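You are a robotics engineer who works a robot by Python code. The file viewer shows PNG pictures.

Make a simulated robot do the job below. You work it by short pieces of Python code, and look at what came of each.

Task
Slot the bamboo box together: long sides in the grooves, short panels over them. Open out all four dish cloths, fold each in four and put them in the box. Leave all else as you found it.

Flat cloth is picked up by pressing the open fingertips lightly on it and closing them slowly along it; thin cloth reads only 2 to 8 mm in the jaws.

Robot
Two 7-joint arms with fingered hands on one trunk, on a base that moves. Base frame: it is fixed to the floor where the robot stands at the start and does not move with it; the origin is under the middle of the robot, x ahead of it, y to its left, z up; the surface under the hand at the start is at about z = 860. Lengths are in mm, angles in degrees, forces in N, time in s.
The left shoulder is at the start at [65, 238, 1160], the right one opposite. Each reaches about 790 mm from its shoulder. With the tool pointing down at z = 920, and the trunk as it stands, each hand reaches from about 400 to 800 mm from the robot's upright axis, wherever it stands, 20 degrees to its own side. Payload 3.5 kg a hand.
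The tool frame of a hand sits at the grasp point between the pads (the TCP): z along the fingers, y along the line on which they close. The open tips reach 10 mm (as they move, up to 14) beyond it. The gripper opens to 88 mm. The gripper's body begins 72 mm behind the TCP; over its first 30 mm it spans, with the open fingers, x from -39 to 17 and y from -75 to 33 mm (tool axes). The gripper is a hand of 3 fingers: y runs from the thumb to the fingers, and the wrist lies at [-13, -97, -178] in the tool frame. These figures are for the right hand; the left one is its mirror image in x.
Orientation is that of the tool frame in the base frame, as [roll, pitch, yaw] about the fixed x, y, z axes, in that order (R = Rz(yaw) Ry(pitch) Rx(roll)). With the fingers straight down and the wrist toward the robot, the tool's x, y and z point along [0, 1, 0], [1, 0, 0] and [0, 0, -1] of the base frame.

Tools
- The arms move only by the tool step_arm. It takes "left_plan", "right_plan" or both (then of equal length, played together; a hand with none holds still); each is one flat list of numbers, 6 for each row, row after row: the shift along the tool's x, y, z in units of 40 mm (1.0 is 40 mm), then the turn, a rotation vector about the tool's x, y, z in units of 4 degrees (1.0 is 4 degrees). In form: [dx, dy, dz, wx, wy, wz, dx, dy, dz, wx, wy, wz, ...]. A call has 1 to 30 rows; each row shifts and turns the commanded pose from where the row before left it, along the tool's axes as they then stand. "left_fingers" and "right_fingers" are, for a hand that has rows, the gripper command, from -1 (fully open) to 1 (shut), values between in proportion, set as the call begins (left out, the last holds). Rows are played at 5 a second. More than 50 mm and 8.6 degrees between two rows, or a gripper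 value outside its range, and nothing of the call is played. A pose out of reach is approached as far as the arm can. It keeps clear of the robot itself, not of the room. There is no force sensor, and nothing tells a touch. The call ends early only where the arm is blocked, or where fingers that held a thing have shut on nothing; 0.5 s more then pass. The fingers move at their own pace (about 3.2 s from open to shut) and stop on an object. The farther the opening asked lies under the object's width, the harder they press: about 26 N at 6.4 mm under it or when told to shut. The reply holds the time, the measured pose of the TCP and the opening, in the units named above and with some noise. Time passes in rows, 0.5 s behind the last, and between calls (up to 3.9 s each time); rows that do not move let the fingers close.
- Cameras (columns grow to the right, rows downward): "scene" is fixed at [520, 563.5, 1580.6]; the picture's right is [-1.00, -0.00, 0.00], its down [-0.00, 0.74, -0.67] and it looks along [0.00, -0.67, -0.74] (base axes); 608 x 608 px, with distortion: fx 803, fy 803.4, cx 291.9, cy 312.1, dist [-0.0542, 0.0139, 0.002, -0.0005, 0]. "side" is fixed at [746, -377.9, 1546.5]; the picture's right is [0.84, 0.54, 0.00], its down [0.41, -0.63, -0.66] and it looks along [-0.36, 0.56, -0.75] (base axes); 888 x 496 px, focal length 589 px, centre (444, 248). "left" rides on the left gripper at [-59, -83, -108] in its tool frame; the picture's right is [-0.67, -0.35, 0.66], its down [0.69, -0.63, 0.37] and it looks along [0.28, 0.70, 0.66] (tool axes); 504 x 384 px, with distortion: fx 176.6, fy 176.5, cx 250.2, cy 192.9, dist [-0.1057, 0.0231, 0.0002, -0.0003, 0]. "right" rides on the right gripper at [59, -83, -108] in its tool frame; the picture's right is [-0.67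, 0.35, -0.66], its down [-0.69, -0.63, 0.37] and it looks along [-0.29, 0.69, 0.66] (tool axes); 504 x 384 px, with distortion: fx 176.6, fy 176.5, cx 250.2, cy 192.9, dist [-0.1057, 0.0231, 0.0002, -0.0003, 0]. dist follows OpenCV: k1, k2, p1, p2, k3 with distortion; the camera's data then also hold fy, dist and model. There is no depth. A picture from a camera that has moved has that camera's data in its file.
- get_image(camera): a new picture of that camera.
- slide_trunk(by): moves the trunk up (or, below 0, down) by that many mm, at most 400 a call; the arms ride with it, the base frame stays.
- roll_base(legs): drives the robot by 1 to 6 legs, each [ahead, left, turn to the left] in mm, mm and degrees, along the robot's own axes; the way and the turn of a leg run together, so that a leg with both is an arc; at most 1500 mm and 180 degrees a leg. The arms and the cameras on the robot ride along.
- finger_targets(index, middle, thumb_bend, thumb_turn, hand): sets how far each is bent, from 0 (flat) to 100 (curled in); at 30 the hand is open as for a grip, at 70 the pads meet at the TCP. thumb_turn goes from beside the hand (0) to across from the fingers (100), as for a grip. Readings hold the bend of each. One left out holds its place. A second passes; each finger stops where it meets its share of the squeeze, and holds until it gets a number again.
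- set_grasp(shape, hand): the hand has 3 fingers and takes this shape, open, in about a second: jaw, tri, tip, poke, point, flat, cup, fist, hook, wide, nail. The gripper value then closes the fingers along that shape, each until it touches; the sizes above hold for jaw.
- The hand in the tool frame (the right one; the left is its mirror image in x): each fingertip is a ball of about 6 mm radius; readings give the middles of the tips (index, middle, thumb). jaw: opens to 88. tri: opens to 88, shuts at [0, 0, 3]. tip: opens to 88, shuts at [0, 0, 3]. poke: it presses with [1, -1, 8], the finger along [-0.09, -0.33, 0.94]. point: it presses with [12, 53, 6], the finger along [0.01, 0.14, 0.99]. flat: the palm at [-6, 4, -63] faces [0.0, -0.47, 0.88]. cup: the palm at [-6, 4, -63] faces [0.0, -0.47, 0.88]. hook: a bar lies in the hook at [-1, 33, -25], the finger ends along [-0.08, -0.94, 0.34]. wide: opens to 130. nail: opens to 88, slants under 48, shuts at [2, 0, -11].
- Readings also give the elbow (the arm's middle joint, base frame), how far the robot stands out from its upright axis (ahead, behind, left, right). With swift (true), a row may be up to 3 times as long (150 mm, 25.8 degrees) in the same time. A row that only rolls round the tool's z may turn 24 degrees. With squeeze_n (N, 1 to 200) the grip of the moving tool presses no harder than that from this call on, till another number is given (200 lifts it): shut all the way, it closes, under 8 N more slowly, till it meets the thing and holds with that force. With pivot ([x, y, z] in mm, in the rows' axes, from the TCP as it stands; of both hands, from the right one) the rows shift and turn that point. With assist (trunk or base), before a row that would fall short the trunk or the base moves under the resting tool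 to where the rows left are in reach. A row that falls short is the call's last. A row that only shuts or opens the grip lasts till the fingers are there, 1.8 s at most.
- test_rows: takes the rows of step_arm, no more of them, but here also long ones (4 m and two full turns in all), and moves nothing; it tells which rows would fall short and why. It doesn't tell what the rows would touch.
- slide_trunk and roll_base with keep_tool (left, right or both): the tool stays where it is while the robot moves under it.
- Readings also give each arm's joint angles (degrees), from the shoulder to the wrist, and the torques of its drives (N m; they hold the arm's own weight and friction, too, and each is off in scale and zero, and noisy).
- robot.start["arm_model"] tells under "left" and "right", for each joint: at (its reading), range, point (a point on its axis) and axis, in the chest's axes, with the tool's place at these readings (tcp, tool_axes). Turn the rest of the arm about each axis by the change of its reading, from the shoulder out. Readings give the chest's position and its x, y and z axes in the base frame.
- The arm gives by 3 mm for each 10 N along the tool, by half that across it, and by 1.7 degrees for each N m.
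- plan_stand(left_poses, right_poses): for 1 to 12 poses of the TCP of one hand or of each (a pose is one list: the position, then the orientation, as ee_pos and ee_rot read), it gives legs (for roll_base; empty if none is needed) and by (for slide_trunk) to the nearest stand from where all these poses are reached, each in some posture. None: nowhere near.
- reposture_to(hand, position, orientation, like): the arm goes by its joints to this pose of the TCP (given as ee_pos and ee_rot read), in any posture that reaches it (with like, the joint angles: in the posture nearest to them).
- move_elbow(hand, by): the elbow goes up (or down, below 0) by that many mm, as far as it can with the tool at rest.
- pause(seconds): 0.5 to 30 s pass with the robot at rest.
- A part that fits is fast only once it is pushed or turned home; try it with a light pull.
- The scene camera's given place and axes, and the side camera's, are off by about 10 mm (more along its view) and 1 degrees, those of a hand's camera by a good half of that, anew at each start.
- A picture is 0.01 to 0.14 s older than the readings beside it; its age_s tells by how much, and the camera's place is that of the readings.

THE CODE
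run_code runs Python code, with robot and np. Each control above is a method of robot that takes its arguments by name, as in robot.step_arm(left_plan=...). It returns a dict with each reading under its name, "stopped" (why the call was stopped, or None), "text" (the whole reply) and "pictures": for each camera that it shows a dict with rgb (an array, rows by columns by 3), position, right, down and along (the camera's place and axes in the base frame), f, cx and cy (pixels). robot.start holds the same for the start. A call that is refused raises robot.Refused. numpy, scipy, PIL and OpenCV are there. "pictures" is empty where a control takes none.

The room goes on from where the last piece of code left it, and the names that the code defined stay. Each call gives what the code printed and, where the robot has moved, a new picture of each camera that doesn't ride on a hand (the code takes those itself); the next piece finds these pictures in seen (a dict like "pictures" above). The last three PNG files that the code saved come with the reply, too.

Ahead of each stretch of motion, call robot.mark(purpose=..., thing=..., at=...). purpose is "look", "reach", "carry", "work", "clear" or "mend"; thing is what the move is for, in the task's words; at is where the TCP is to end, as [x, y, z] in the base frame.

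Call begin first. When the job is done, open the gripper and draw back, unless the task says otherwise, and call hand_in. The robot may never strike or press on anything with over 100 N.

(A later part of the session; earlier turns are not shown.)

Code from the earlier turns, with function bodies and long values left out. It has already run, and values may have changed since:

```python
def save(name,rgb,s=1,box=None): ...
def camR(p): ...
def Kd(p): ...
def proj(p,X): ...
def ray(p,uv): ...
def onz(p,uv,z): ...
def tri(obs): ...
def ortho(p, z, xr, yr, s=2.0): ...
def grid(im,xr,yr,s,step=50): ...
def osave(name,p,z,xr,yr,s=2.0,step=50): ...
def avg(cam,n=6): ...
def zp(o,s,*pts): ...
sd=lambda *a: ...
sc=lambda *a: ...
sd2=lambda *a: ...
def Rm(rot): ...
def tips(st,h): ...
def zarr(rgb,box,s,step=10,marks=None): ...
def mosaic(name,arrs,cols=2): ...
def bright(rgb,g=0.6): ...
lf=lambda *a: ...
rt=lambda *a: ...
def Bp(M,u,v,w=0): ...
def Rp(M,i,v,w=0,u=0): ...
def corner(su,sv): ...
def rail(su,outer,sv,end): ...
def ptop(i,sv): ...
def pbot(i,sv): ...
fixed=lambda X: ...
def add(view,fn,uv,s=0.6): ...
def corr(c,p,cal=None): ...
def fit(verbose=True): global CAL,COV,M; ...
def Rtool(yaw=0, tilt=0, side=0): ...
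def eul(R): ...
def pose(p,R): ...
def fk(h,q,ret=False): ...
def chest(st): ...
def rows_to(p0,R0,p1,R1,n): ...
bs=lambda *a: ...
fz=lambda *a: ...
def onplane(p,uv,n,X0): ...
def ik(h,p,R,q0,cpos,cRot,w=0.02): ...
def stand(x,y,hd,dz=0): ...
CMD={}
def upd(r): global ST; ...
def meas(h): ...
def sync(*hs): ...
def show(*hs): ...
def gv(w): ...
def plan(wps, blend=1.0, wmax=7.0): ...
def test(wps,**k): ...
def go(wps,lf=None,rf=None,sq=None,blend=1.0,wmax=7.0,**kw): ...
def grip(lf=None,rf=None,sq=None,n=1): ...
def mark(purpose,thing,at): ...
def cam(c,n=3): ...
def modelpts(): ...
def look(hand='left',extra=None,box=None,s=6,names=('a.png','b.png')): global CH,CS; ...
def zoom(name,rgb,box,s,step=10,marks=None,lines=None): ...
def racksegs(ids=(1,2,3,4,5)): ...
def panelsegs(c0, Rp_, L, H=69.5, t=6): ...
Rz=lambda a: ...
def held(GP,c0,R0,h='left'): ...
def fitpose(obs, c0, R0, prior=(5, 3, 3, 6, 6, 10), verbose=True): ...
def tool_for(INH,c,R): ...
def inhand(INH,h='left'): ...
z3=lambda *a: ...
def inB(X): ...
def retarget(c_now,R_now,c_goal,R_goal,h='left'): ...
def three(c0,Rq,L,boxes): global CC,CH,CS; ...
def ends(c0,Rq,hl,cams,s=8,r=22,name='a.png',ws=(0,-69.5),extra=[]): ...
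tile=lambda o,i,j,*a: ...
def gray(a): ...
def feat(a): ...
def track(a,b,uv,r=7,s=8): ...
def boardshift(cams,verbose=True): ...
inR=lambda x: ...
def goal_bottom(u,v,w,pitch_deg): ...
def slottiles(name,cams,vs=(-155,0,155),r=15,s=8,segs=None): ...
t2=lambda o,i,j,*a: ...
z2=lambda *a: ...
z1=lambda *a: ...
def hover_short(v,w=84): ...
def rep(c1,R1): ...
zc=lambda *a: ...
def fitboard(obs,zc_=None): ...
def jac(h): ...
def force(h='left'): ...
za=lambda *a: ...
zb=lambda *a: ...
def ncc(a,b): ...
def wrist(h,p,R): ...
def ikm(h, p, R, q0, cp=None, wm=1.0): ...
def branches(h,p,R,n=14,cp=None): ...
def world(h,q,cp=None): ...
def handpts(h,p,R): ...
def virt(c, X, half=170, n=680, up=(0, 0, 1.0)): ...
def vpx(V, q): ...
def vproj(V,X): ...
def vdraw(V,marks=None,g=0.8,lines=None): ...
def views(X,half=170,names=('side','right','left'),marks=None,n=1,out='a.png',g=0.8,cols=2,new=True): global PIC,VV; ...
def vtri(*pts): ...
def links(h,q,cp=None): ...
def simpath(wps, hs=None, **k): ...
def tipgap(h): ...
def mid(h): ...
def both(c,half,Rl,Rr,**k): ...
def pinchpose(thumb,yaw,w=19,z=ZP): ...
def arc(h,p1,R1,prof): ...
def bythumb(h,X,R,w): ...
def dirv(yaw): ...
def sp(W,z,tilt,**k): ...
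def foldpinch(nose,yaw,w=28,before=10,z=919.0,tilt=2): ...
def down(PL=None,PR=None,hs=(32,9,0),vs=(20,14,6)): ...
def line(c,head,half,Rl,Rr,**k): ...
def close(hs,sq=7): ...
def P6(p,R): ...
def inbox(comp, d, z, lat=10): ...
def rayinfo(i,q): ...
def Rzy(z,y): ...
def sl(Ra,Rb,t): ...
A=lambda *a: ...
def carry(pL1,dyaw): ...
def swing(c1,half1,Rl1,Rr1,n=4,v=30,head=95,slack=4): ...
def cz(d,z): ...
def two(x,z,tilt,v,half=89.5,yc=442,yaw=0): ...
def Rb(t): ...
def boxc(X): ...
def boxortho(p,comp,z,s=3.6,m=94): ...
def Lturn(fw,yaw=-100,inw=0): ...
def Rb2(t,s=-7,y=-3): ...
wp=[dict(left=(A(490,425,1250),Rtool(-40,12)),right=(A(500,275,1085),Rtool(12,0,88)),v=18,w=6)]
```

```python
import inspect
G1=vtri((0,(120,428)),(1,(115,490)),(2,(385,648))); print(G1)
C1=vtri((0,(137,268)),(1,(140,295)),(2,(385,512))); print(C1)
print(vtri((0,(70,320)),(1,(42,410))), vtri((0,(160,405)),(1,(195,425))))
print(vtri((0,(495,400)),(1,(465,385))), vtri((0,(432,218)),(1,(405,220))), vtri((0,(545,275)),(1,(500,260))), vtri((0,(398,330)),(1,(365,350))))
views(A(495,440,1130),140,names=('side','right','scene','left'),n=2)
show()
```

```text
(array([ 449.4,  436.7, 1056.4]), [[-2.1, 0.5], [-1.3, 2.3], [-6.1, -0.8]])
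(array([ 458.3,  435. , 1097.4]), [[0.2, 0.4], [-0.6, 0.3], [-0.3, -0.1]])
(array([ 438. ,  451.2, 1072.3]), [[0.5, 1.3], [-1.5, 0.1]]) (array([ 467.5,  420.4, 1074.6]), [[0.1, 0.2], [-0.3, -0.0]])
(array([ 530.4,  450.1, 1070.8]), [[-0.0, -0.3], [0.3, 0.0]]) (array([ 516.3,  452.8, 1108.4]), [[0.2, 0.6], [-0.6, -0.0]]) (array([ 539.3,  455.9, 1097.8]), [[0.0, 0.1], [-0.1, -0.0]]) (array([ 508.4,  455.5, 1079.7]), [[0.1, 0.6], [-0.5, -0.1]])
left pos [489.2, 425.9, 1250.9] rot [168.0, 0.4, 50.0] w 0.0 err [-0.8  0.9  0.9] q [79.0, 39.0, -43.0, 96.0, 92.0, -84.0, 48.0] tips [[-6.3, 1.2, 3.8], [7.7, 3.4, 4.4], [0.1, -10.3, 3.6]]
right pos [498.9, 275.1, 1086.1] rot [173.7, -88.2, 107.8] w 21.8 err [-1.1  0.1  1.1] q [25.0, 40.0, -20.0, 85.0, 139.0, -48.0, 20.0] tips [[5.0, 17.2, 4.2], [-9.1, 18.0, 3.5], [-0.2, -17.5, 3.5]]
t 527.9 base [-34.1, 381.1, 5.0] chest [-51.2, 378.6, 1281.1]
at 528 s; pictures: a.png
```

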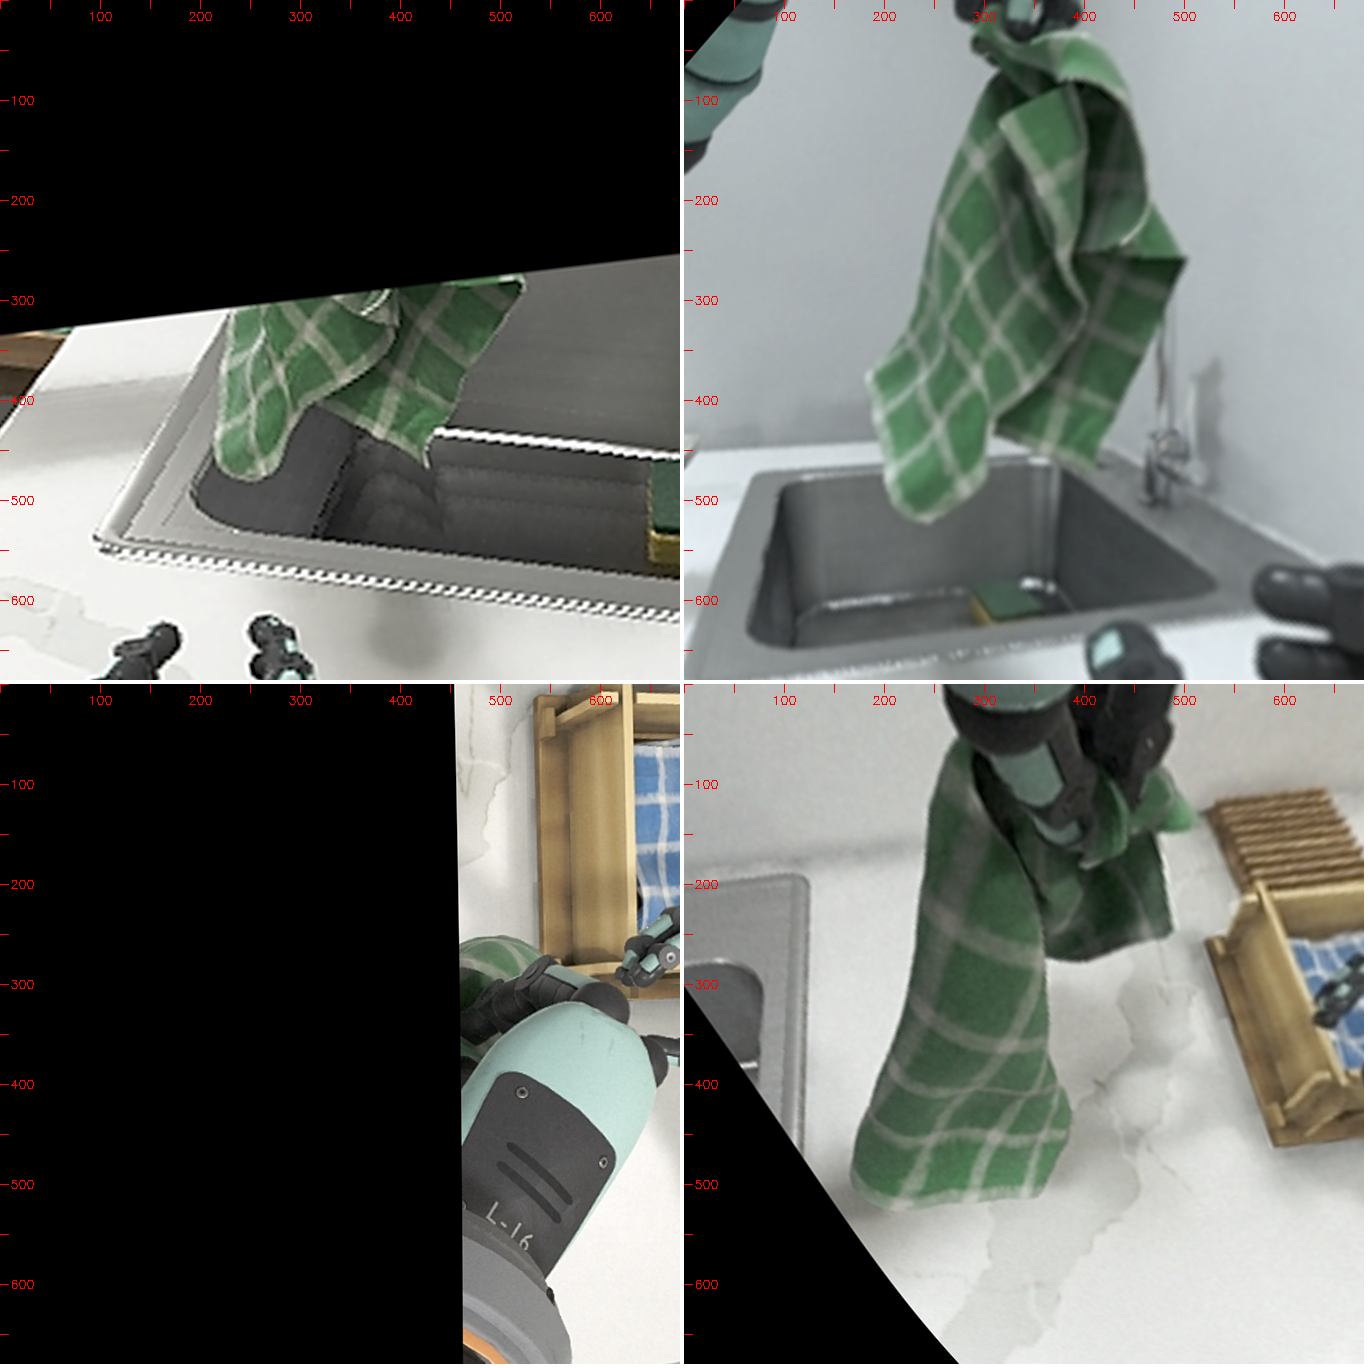

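```python
pL0,RL0=CMD['left']
pL1=pL0+A(10,-5,0)
f,Q=carry(pL1,-16)
tip=A(449.4,436.7,1056.4); ctr=A(458.3,435,1097.4)
P=f(tip+(ctr-tip)*14.5/42); print(P, f(A(530.4,450.1,1070.8)))
hd=118
Rr=Rtool(hd-90,0,88)
wps=[dict(left=(pL1,Q@RL0),right=(P-38*dirv(hd),Rr),v=22)]
test(wps+[dict(right=(P,Rr),v=12)]); simpath(wps+[dict(right=(P,Rr),v=12)])
```

```text
[ 466.98955033  441.02654083 1070.5547619 ] [ 545.75347015  432.99191939 1070.8       ]
11 rows: every row is in reach
left lowest elbow [ 266.  724. 1269.] min wrist z 1404.0 max err 0.0 end q [ 77.  34. -39.  85. 103. -83.  22.]
right lowest elbow [ 224.   82. 1070.] min wrist z 1064.0 max err 0.0 end q [ 38.  23. -32.  73. 136. -52.  19.]
at 528 s; pictures: scene, side
```

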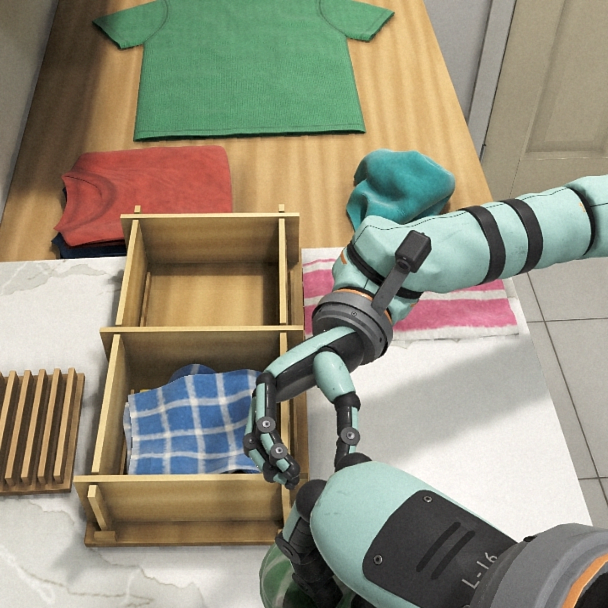

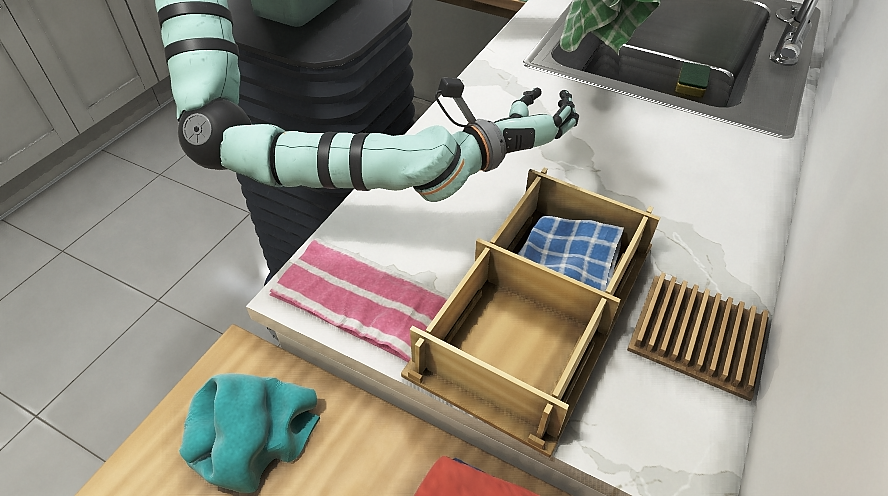

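```python
mark('reach','green dish cloth corner',P)
go(wps,rf=gv(25))
views(P,60,marks=[P,meas('right')[0]] if False else [P],n=2); show()
```

```text
left pos [499.0, 421.3, 1251.1] rot [167.9, 0.6, 34.0] w 0.0 err [-1.   1.3  1.1] q [78.0, 35.0, -39.0, 86.0, 104.0, -83.0, 23.0] tips [[-6.3, 1.2, 3.8], [7.7, 3.4, 4.4], [0.1, -10.3, 3.6]]
right pos [484.6, 407.1, 1072.8] rot [179.9, -88.0, 117.8] w 23.5 err [-0.2 -0.4  2.2] q [38.0, 25.0, -28.0, 71.0, 139.0, -58.0, 19.0] tips [[4.8, 19.5, 4.3], [-9.1, 18.0, 3.5], [1.0, -19.8, 3.4]]
t 530.6 base [-34.1, 381.1, 5.0] chest [-50.7, 379.3, 1281.1]
at 531 s; pictures: scene, side, a.png
```

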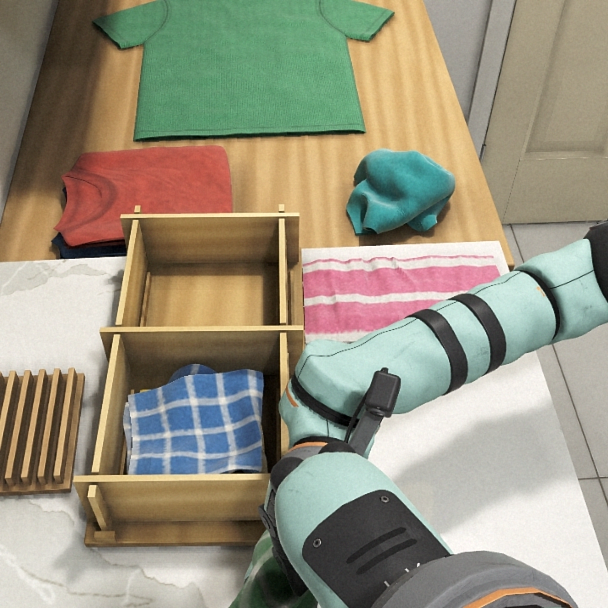

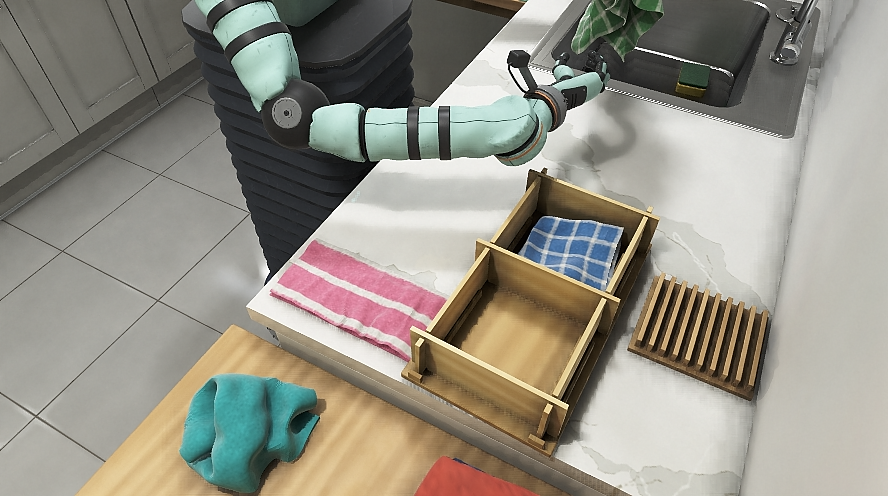

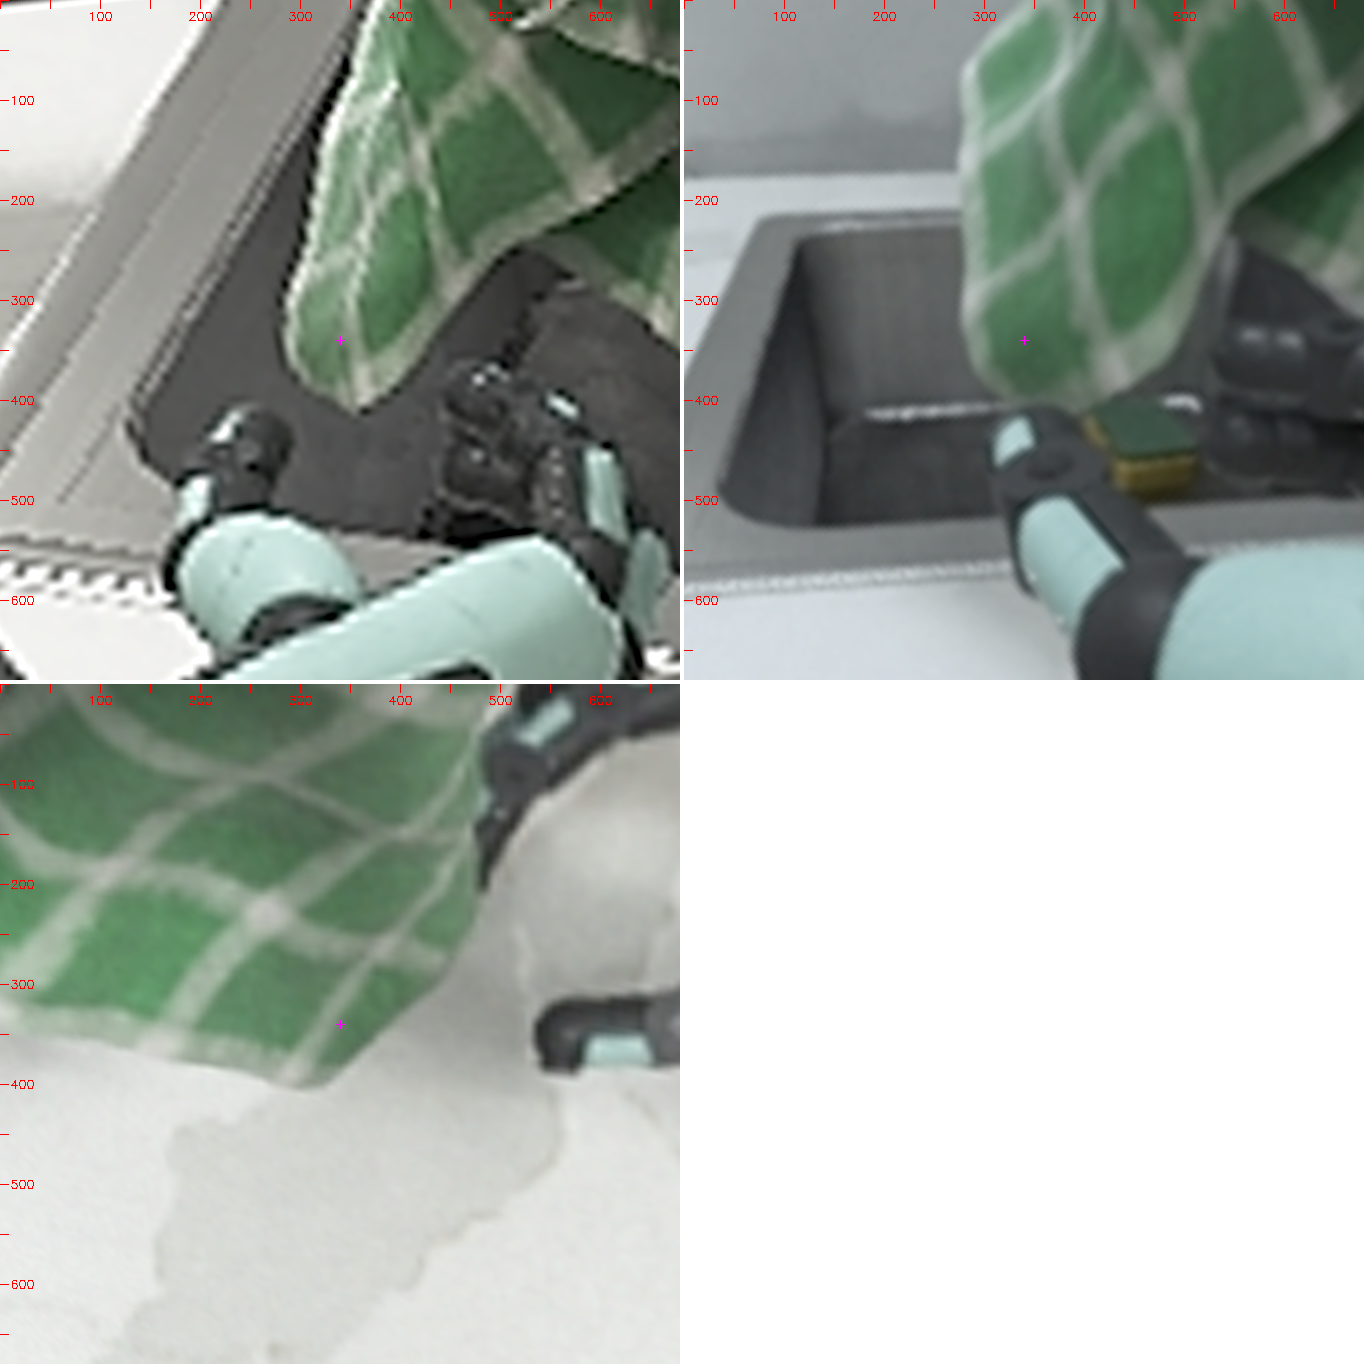

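```python
print('far',vtri((0,(293,290)),(1,(285,300)),(2,(292,393))))
print('cross',vtri((0,(352,245)),(1,(375,225)),(2,(390,260))))
print('near1',vtri((0,(355,400)),(1,(425,390))), vtri((0,(355,400)),(1,(425,390)),(2,(445,285))))
print('near2',vtri((0,(445,305)),(1,(520,225))))
print('near3',vtri((0,(595,195)),(1,(635,120))))
print('tip',vtri((0,(305,385)),(1,(310,390))))
views(P,35,n=4)
```

```text
far (array([ 456.3,  449.5, 1074.7]), [[0.7, -0.1], [-0.4, 1.0], [-0.1, -0.3]])
cross (array([ 472.8,  435.2, 1093.5]), [[1.1, 0.1], [-0.1, -0.6], [1.7, -0.4]])
near1 (array([ 478.7,  414.7, 1073.8]), [[-0.1, 0.5], [-0.8, -0.4]]) (array([ 478.1,  421.3, 1070.3]), [[1.0, 0.5], [-1.6, 1.1], [-0.2, -0.5]])
near2 (array([ 493.2,  417.4, 1096.2]), [[-0.1, -1.2], [2.0, 0.5]])
near3 (array([ 514.1,  437.1, 1109.3]), [[-0.0, -0.1], [0.1, 0.0]])
tip (array([ 461.6,  437.6, 1062.4]), [[0.0, -0.1], [0.1, 0.0]])
at 531 s; pictures: a.png
```

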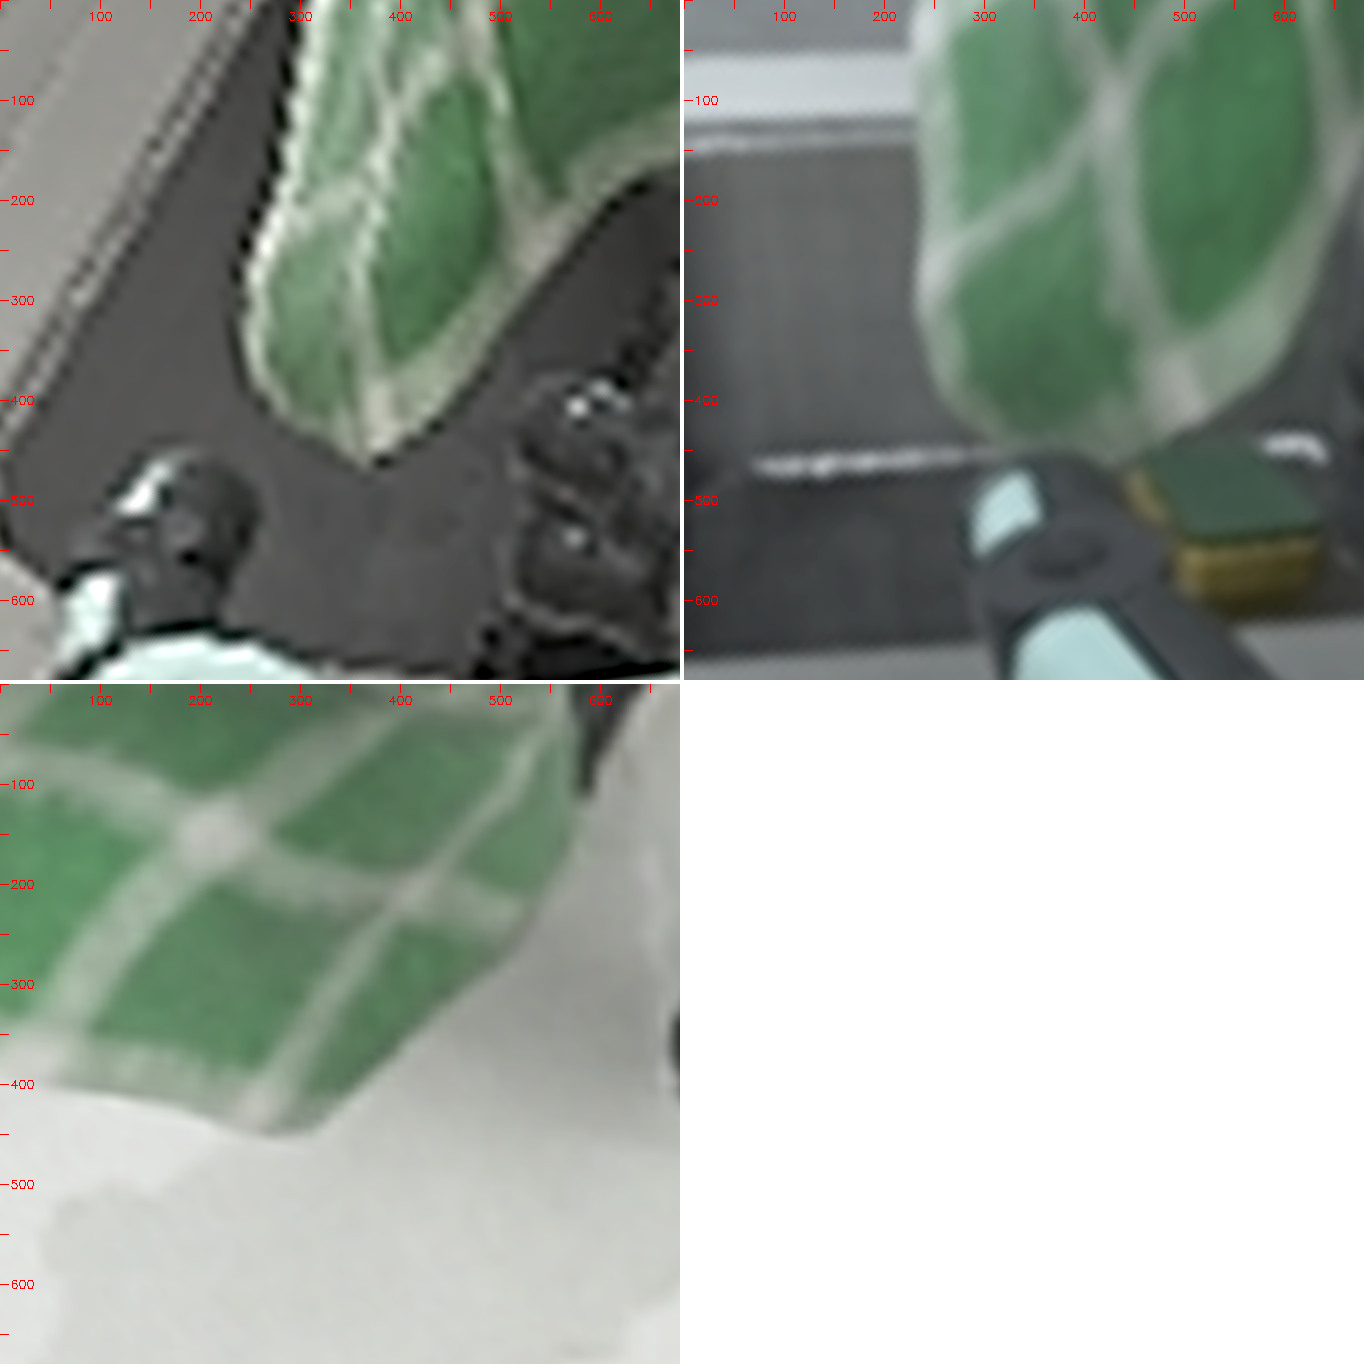

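```python
P=A(467.5,434.5,1073)
go([dict(right=(P,Rtool(30,0,88)),v=13)])
views(P,45,n=3); show()
```

```text
left pos [498.9, 421.4, 1251.2] rot [167.9, 0.6, 34.0] w 0.0 err [-1.1  1.4  1.2] q [78.0, 35.0, -39.0, 86.0, 104.0, -83.0, 23.0] tips [[-6.3, 1.2, 3.8], [7.7, 3.4, 4.4], [0.1, -10.3, 3.6]]
right pos [467.8, 434.3, 1075.2] rot [-177.1, -88.1, 116.6] w 23.5 err [ 0.3 -0.2  2.2] q [38.0, 24.0, -31.0, 74.0, 137.0, -55.0, 21.0] tips [[4.8, 19.5, 4.3], [-9.1, 18.0, 3.5], [1.0, -19.8, 3.4]]
t 531.9 base [-34.1, 381.1, 5.0] chest [-50.8, 379.3, 1281.1]
at 532 s; pictures: scene, side, a.png
```

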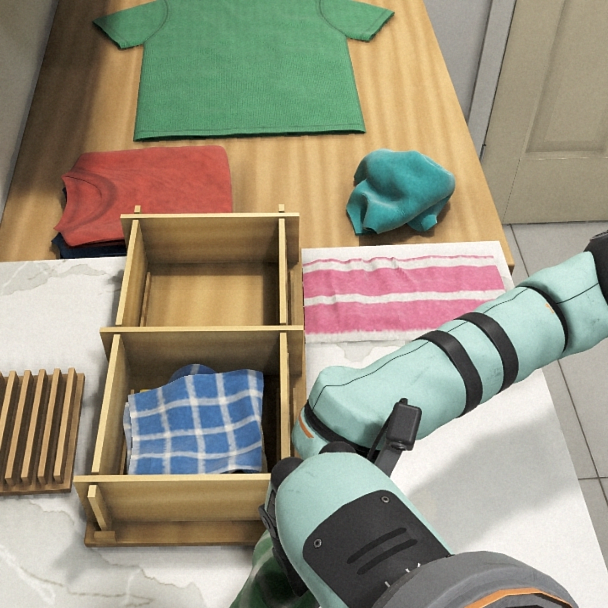

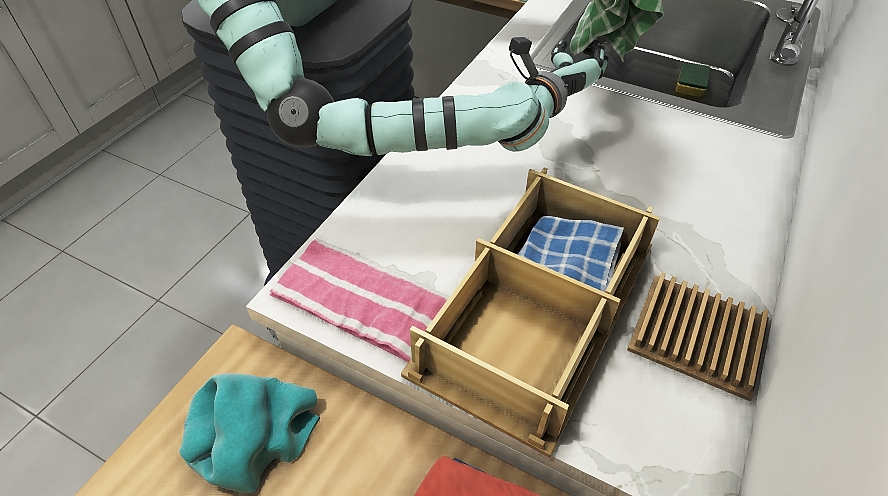

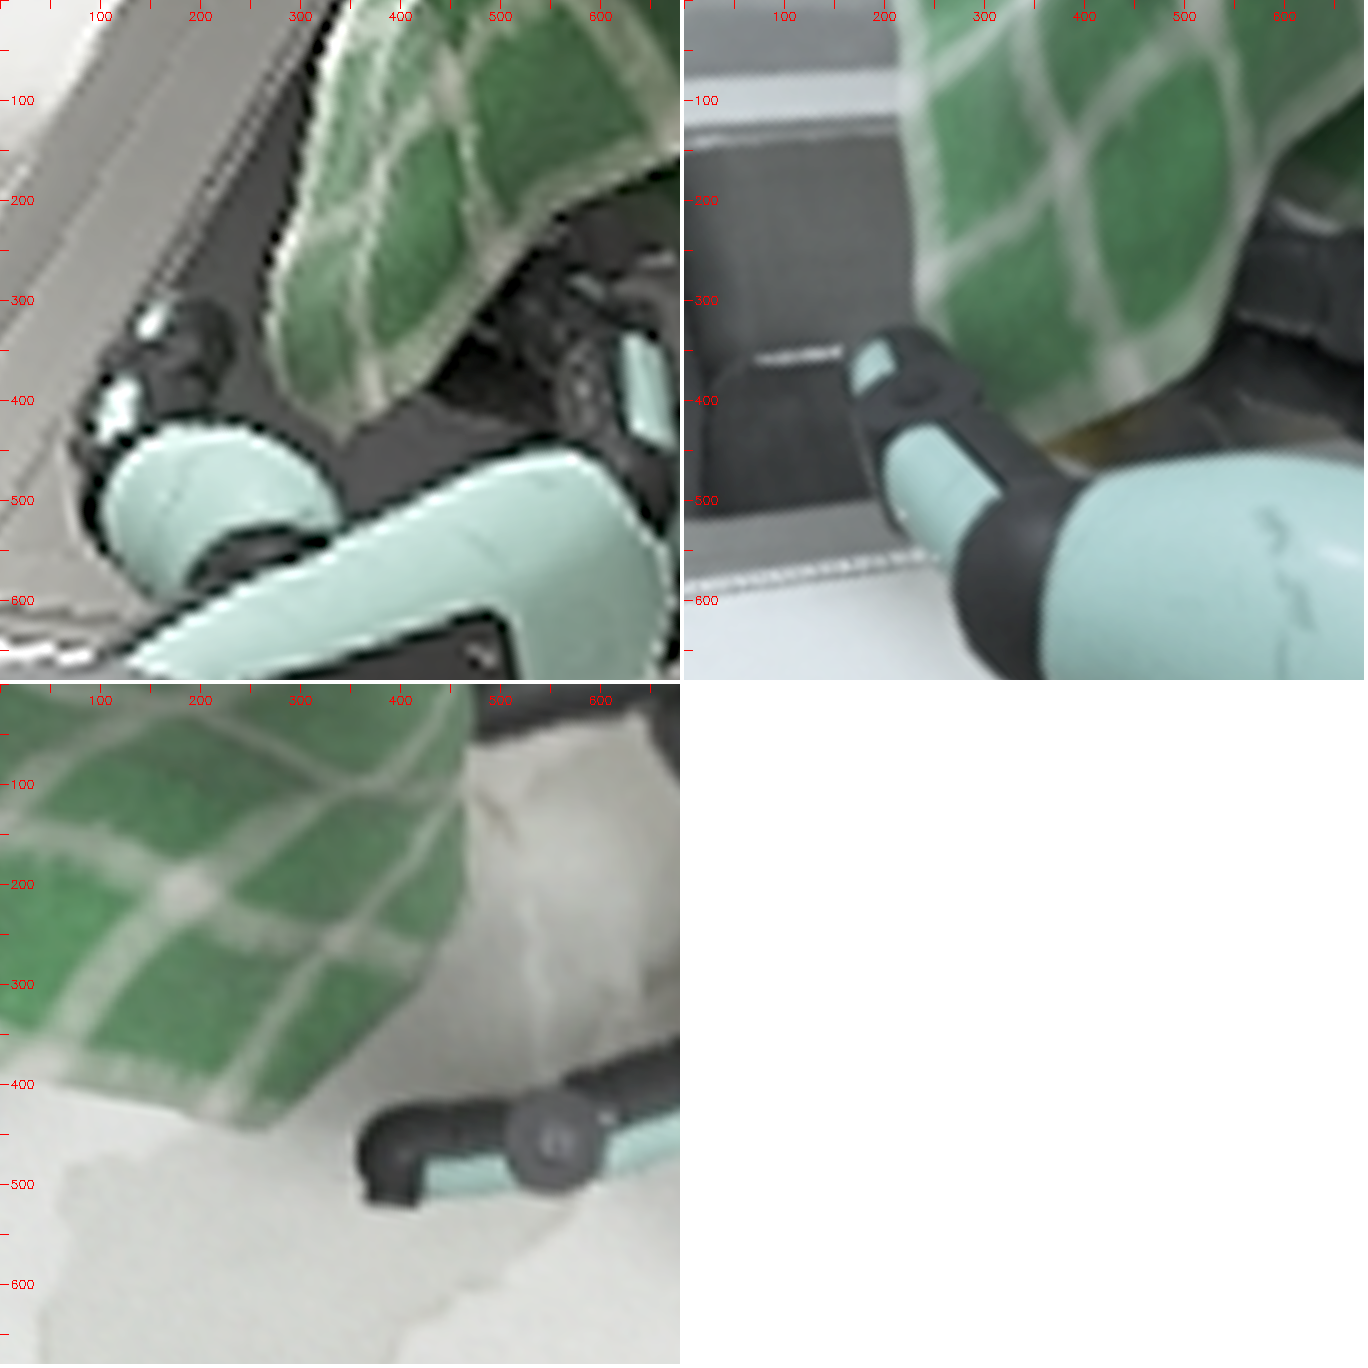

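```python
close(['right'],sq=7)
views(P,45,n=3); show()
```

```text
gap [9.1] 533.6
left pos [498.9, 421.3, 1251.2] rot [167.9, 0.6, 34.0] w 0.0 err [-1.1  1.3  1.2] q [78.0, 35.0, -39.0, 86.0, 104.0, -83.0, 23.0] tips [[-6.3, 1.2, 3.8], [7.7, 3.4, 4.4], [0.1, -10.3, 3.6]]
right pos [467.7, 434.1, 1075.1] rot [-177.1, -88.1, 116.6] w 0.0 err [ 0.2 -0.4  2.1] q [38.0, 24.0, -31.0, 74.0, 137.0, -55.0, 21.0] tips [[5.8, 3.7, 4.2], [-9.1, 3.1, 3.9], [-0.3, -5.7, 4.3]]
t 533.6 base [-34.1, 381.1, 5.0] chest [-50.8, 379.3, 1281.1]
at 534 s; pictures: scene, side, a.png
```

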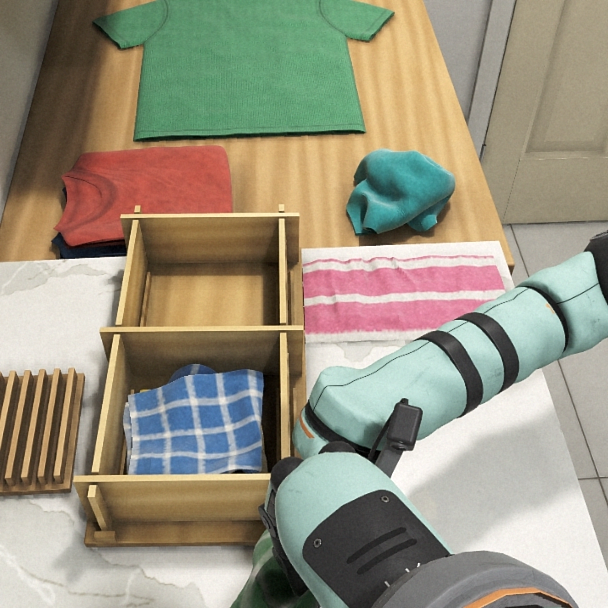

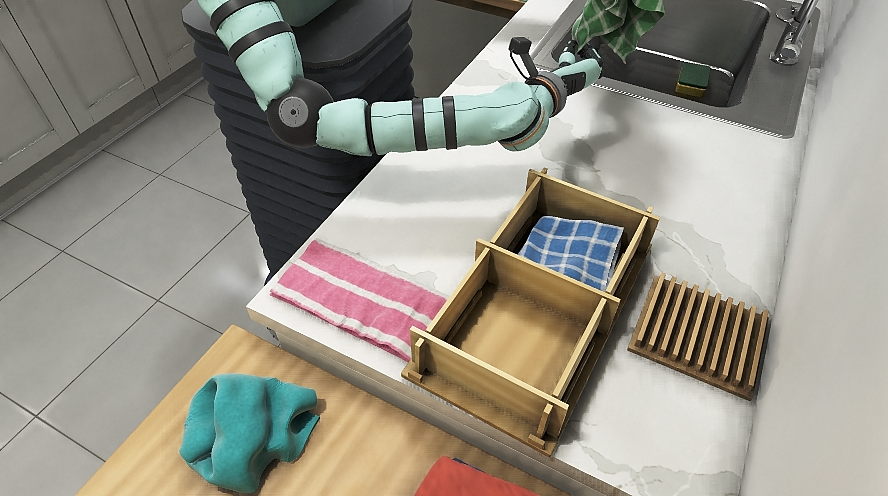

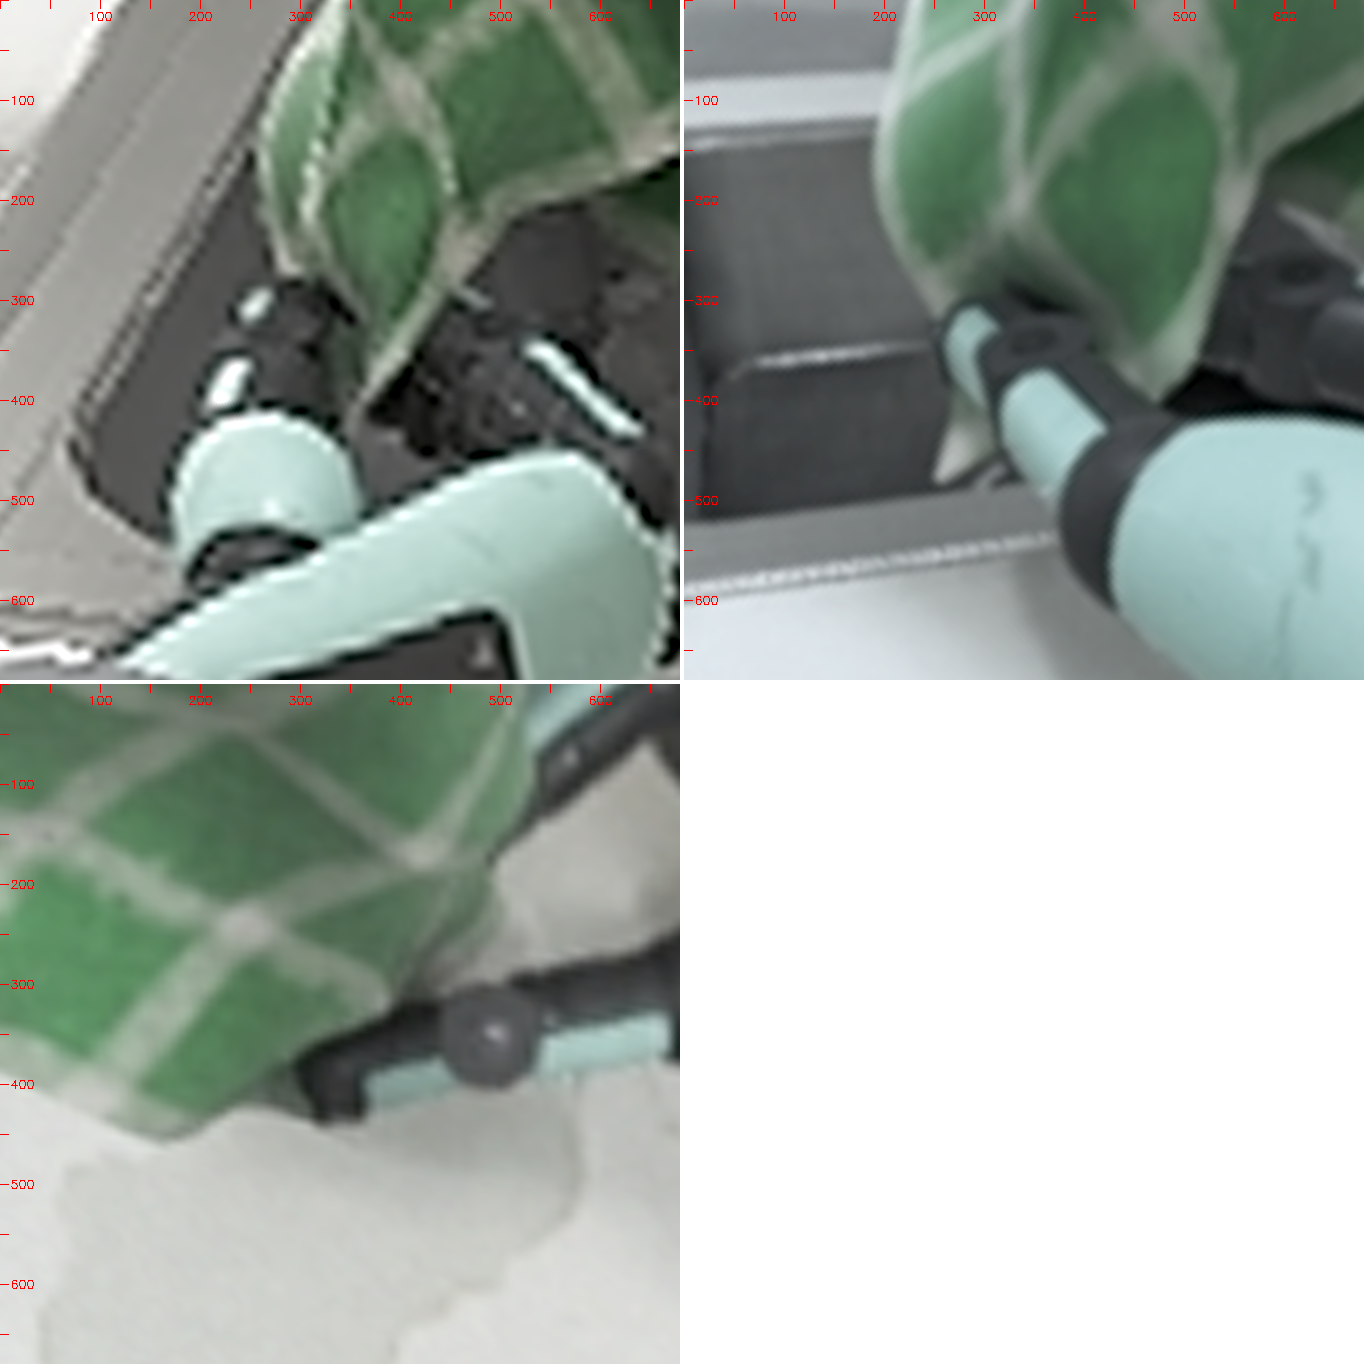

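```python
w1=[dict(left=(A(492,515,1228),Rtool(-48,10,-12)),right=(A(474,410,1125),Rtool(22,3,62)),v=32),
    dict(left=(A(492,570,1175),Rtool(-32,6,-40)),right=(A(484,412,1215),Rtool(10,8,22)),v=32)]
w2=[dict(left=(A(497,600,1160),Rtool(-22,4,-56)),right=(A(487,415,1235),Rtool(7,9,12)),v=20),
    dict(left=(A(505,600,1095),Rtool(-5,0,-86)),right=(A(490,425,1266),Rtool(4,12,0)),v=28)]
test(w1+w2); simpath(w1+w2)
```

```text
19 rows: every row is in reach
left lowest elbow [ 137.  790. 1091.] min wrist z 1095.0 max err 0.0 end q [ 33.  36. -15.  70. 141. -63.  23.]
right lowest elbow [ 229.   71. 1079.] min wrist z 1083.0 max err 0.0 end q [  96.   35.  -61.   97.   90. -115.  115.]
at 534 s; pictures: scene, side
```

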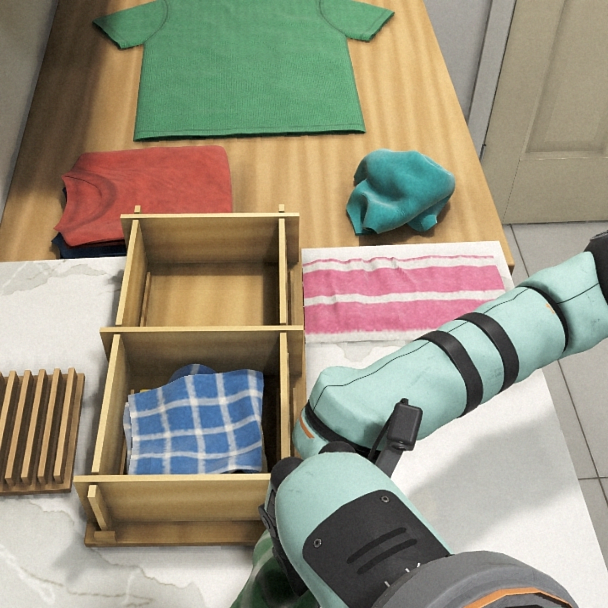

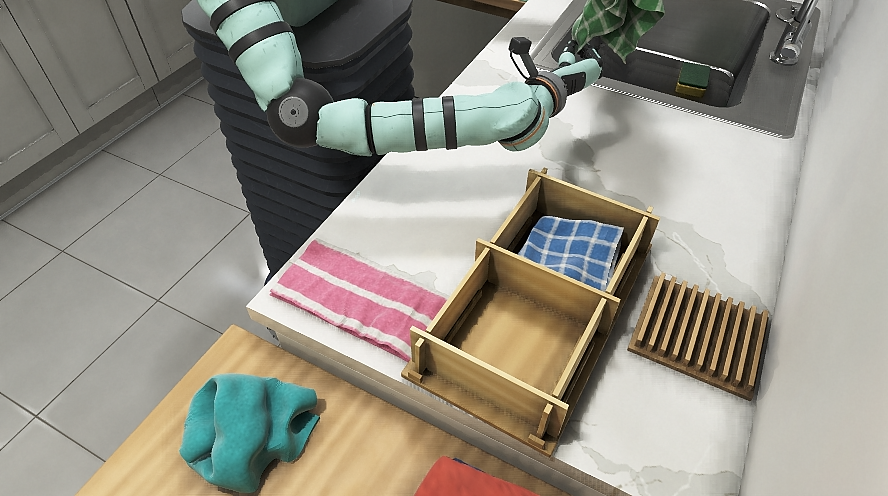

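```python
w1=[dict(left=(A(492,515,1228),Rtool(-48,10,-12)),right=(A(474,410,1125),Rtool(26,3,62)),v=32),
    dict(left=(A(492,570,1175),Rtool(-32,6,-40)),right=(A(484,412,1215),Rtool(20,8,22)),v=32)]
mark('work','green dish cloth, open out',A(484,412,1215))
go(w1)
views(A(490,490,1120),150,n=2); show()
```

```text
left pos [491.6, 571.2, 1175.6] rot [173.9, 40.4, 57.7] w 0.0 err [-0.4  1.2  0.6] q [57.0, 50.0, -31.0, 80.0, 127.0, -80.0, 30.0] tips [[-6.3, 1.2, 3.8], [7.7, 3.4, 4.4], [0.1, -10.3, 3.6]]
right pos [484.3, 412.3, 1217.8] rot [171.8, -21.9, 109.9] w 0.0 err [0.3 0.3 2.8] q [84.0, 51.0, -62.0, 106.0, 83.0, -71.0, 93.0] tips [[5.9, 4.9, 3.9], [-9.1, 3.1, 3.9], [0.2, -5.4, 3.9]]
t 537.1 base [-34.1, 381.1, 5.0] chest [-50.9, 380.3, 1281.2]
at 538 s; pictures: scene, side, a.png
```

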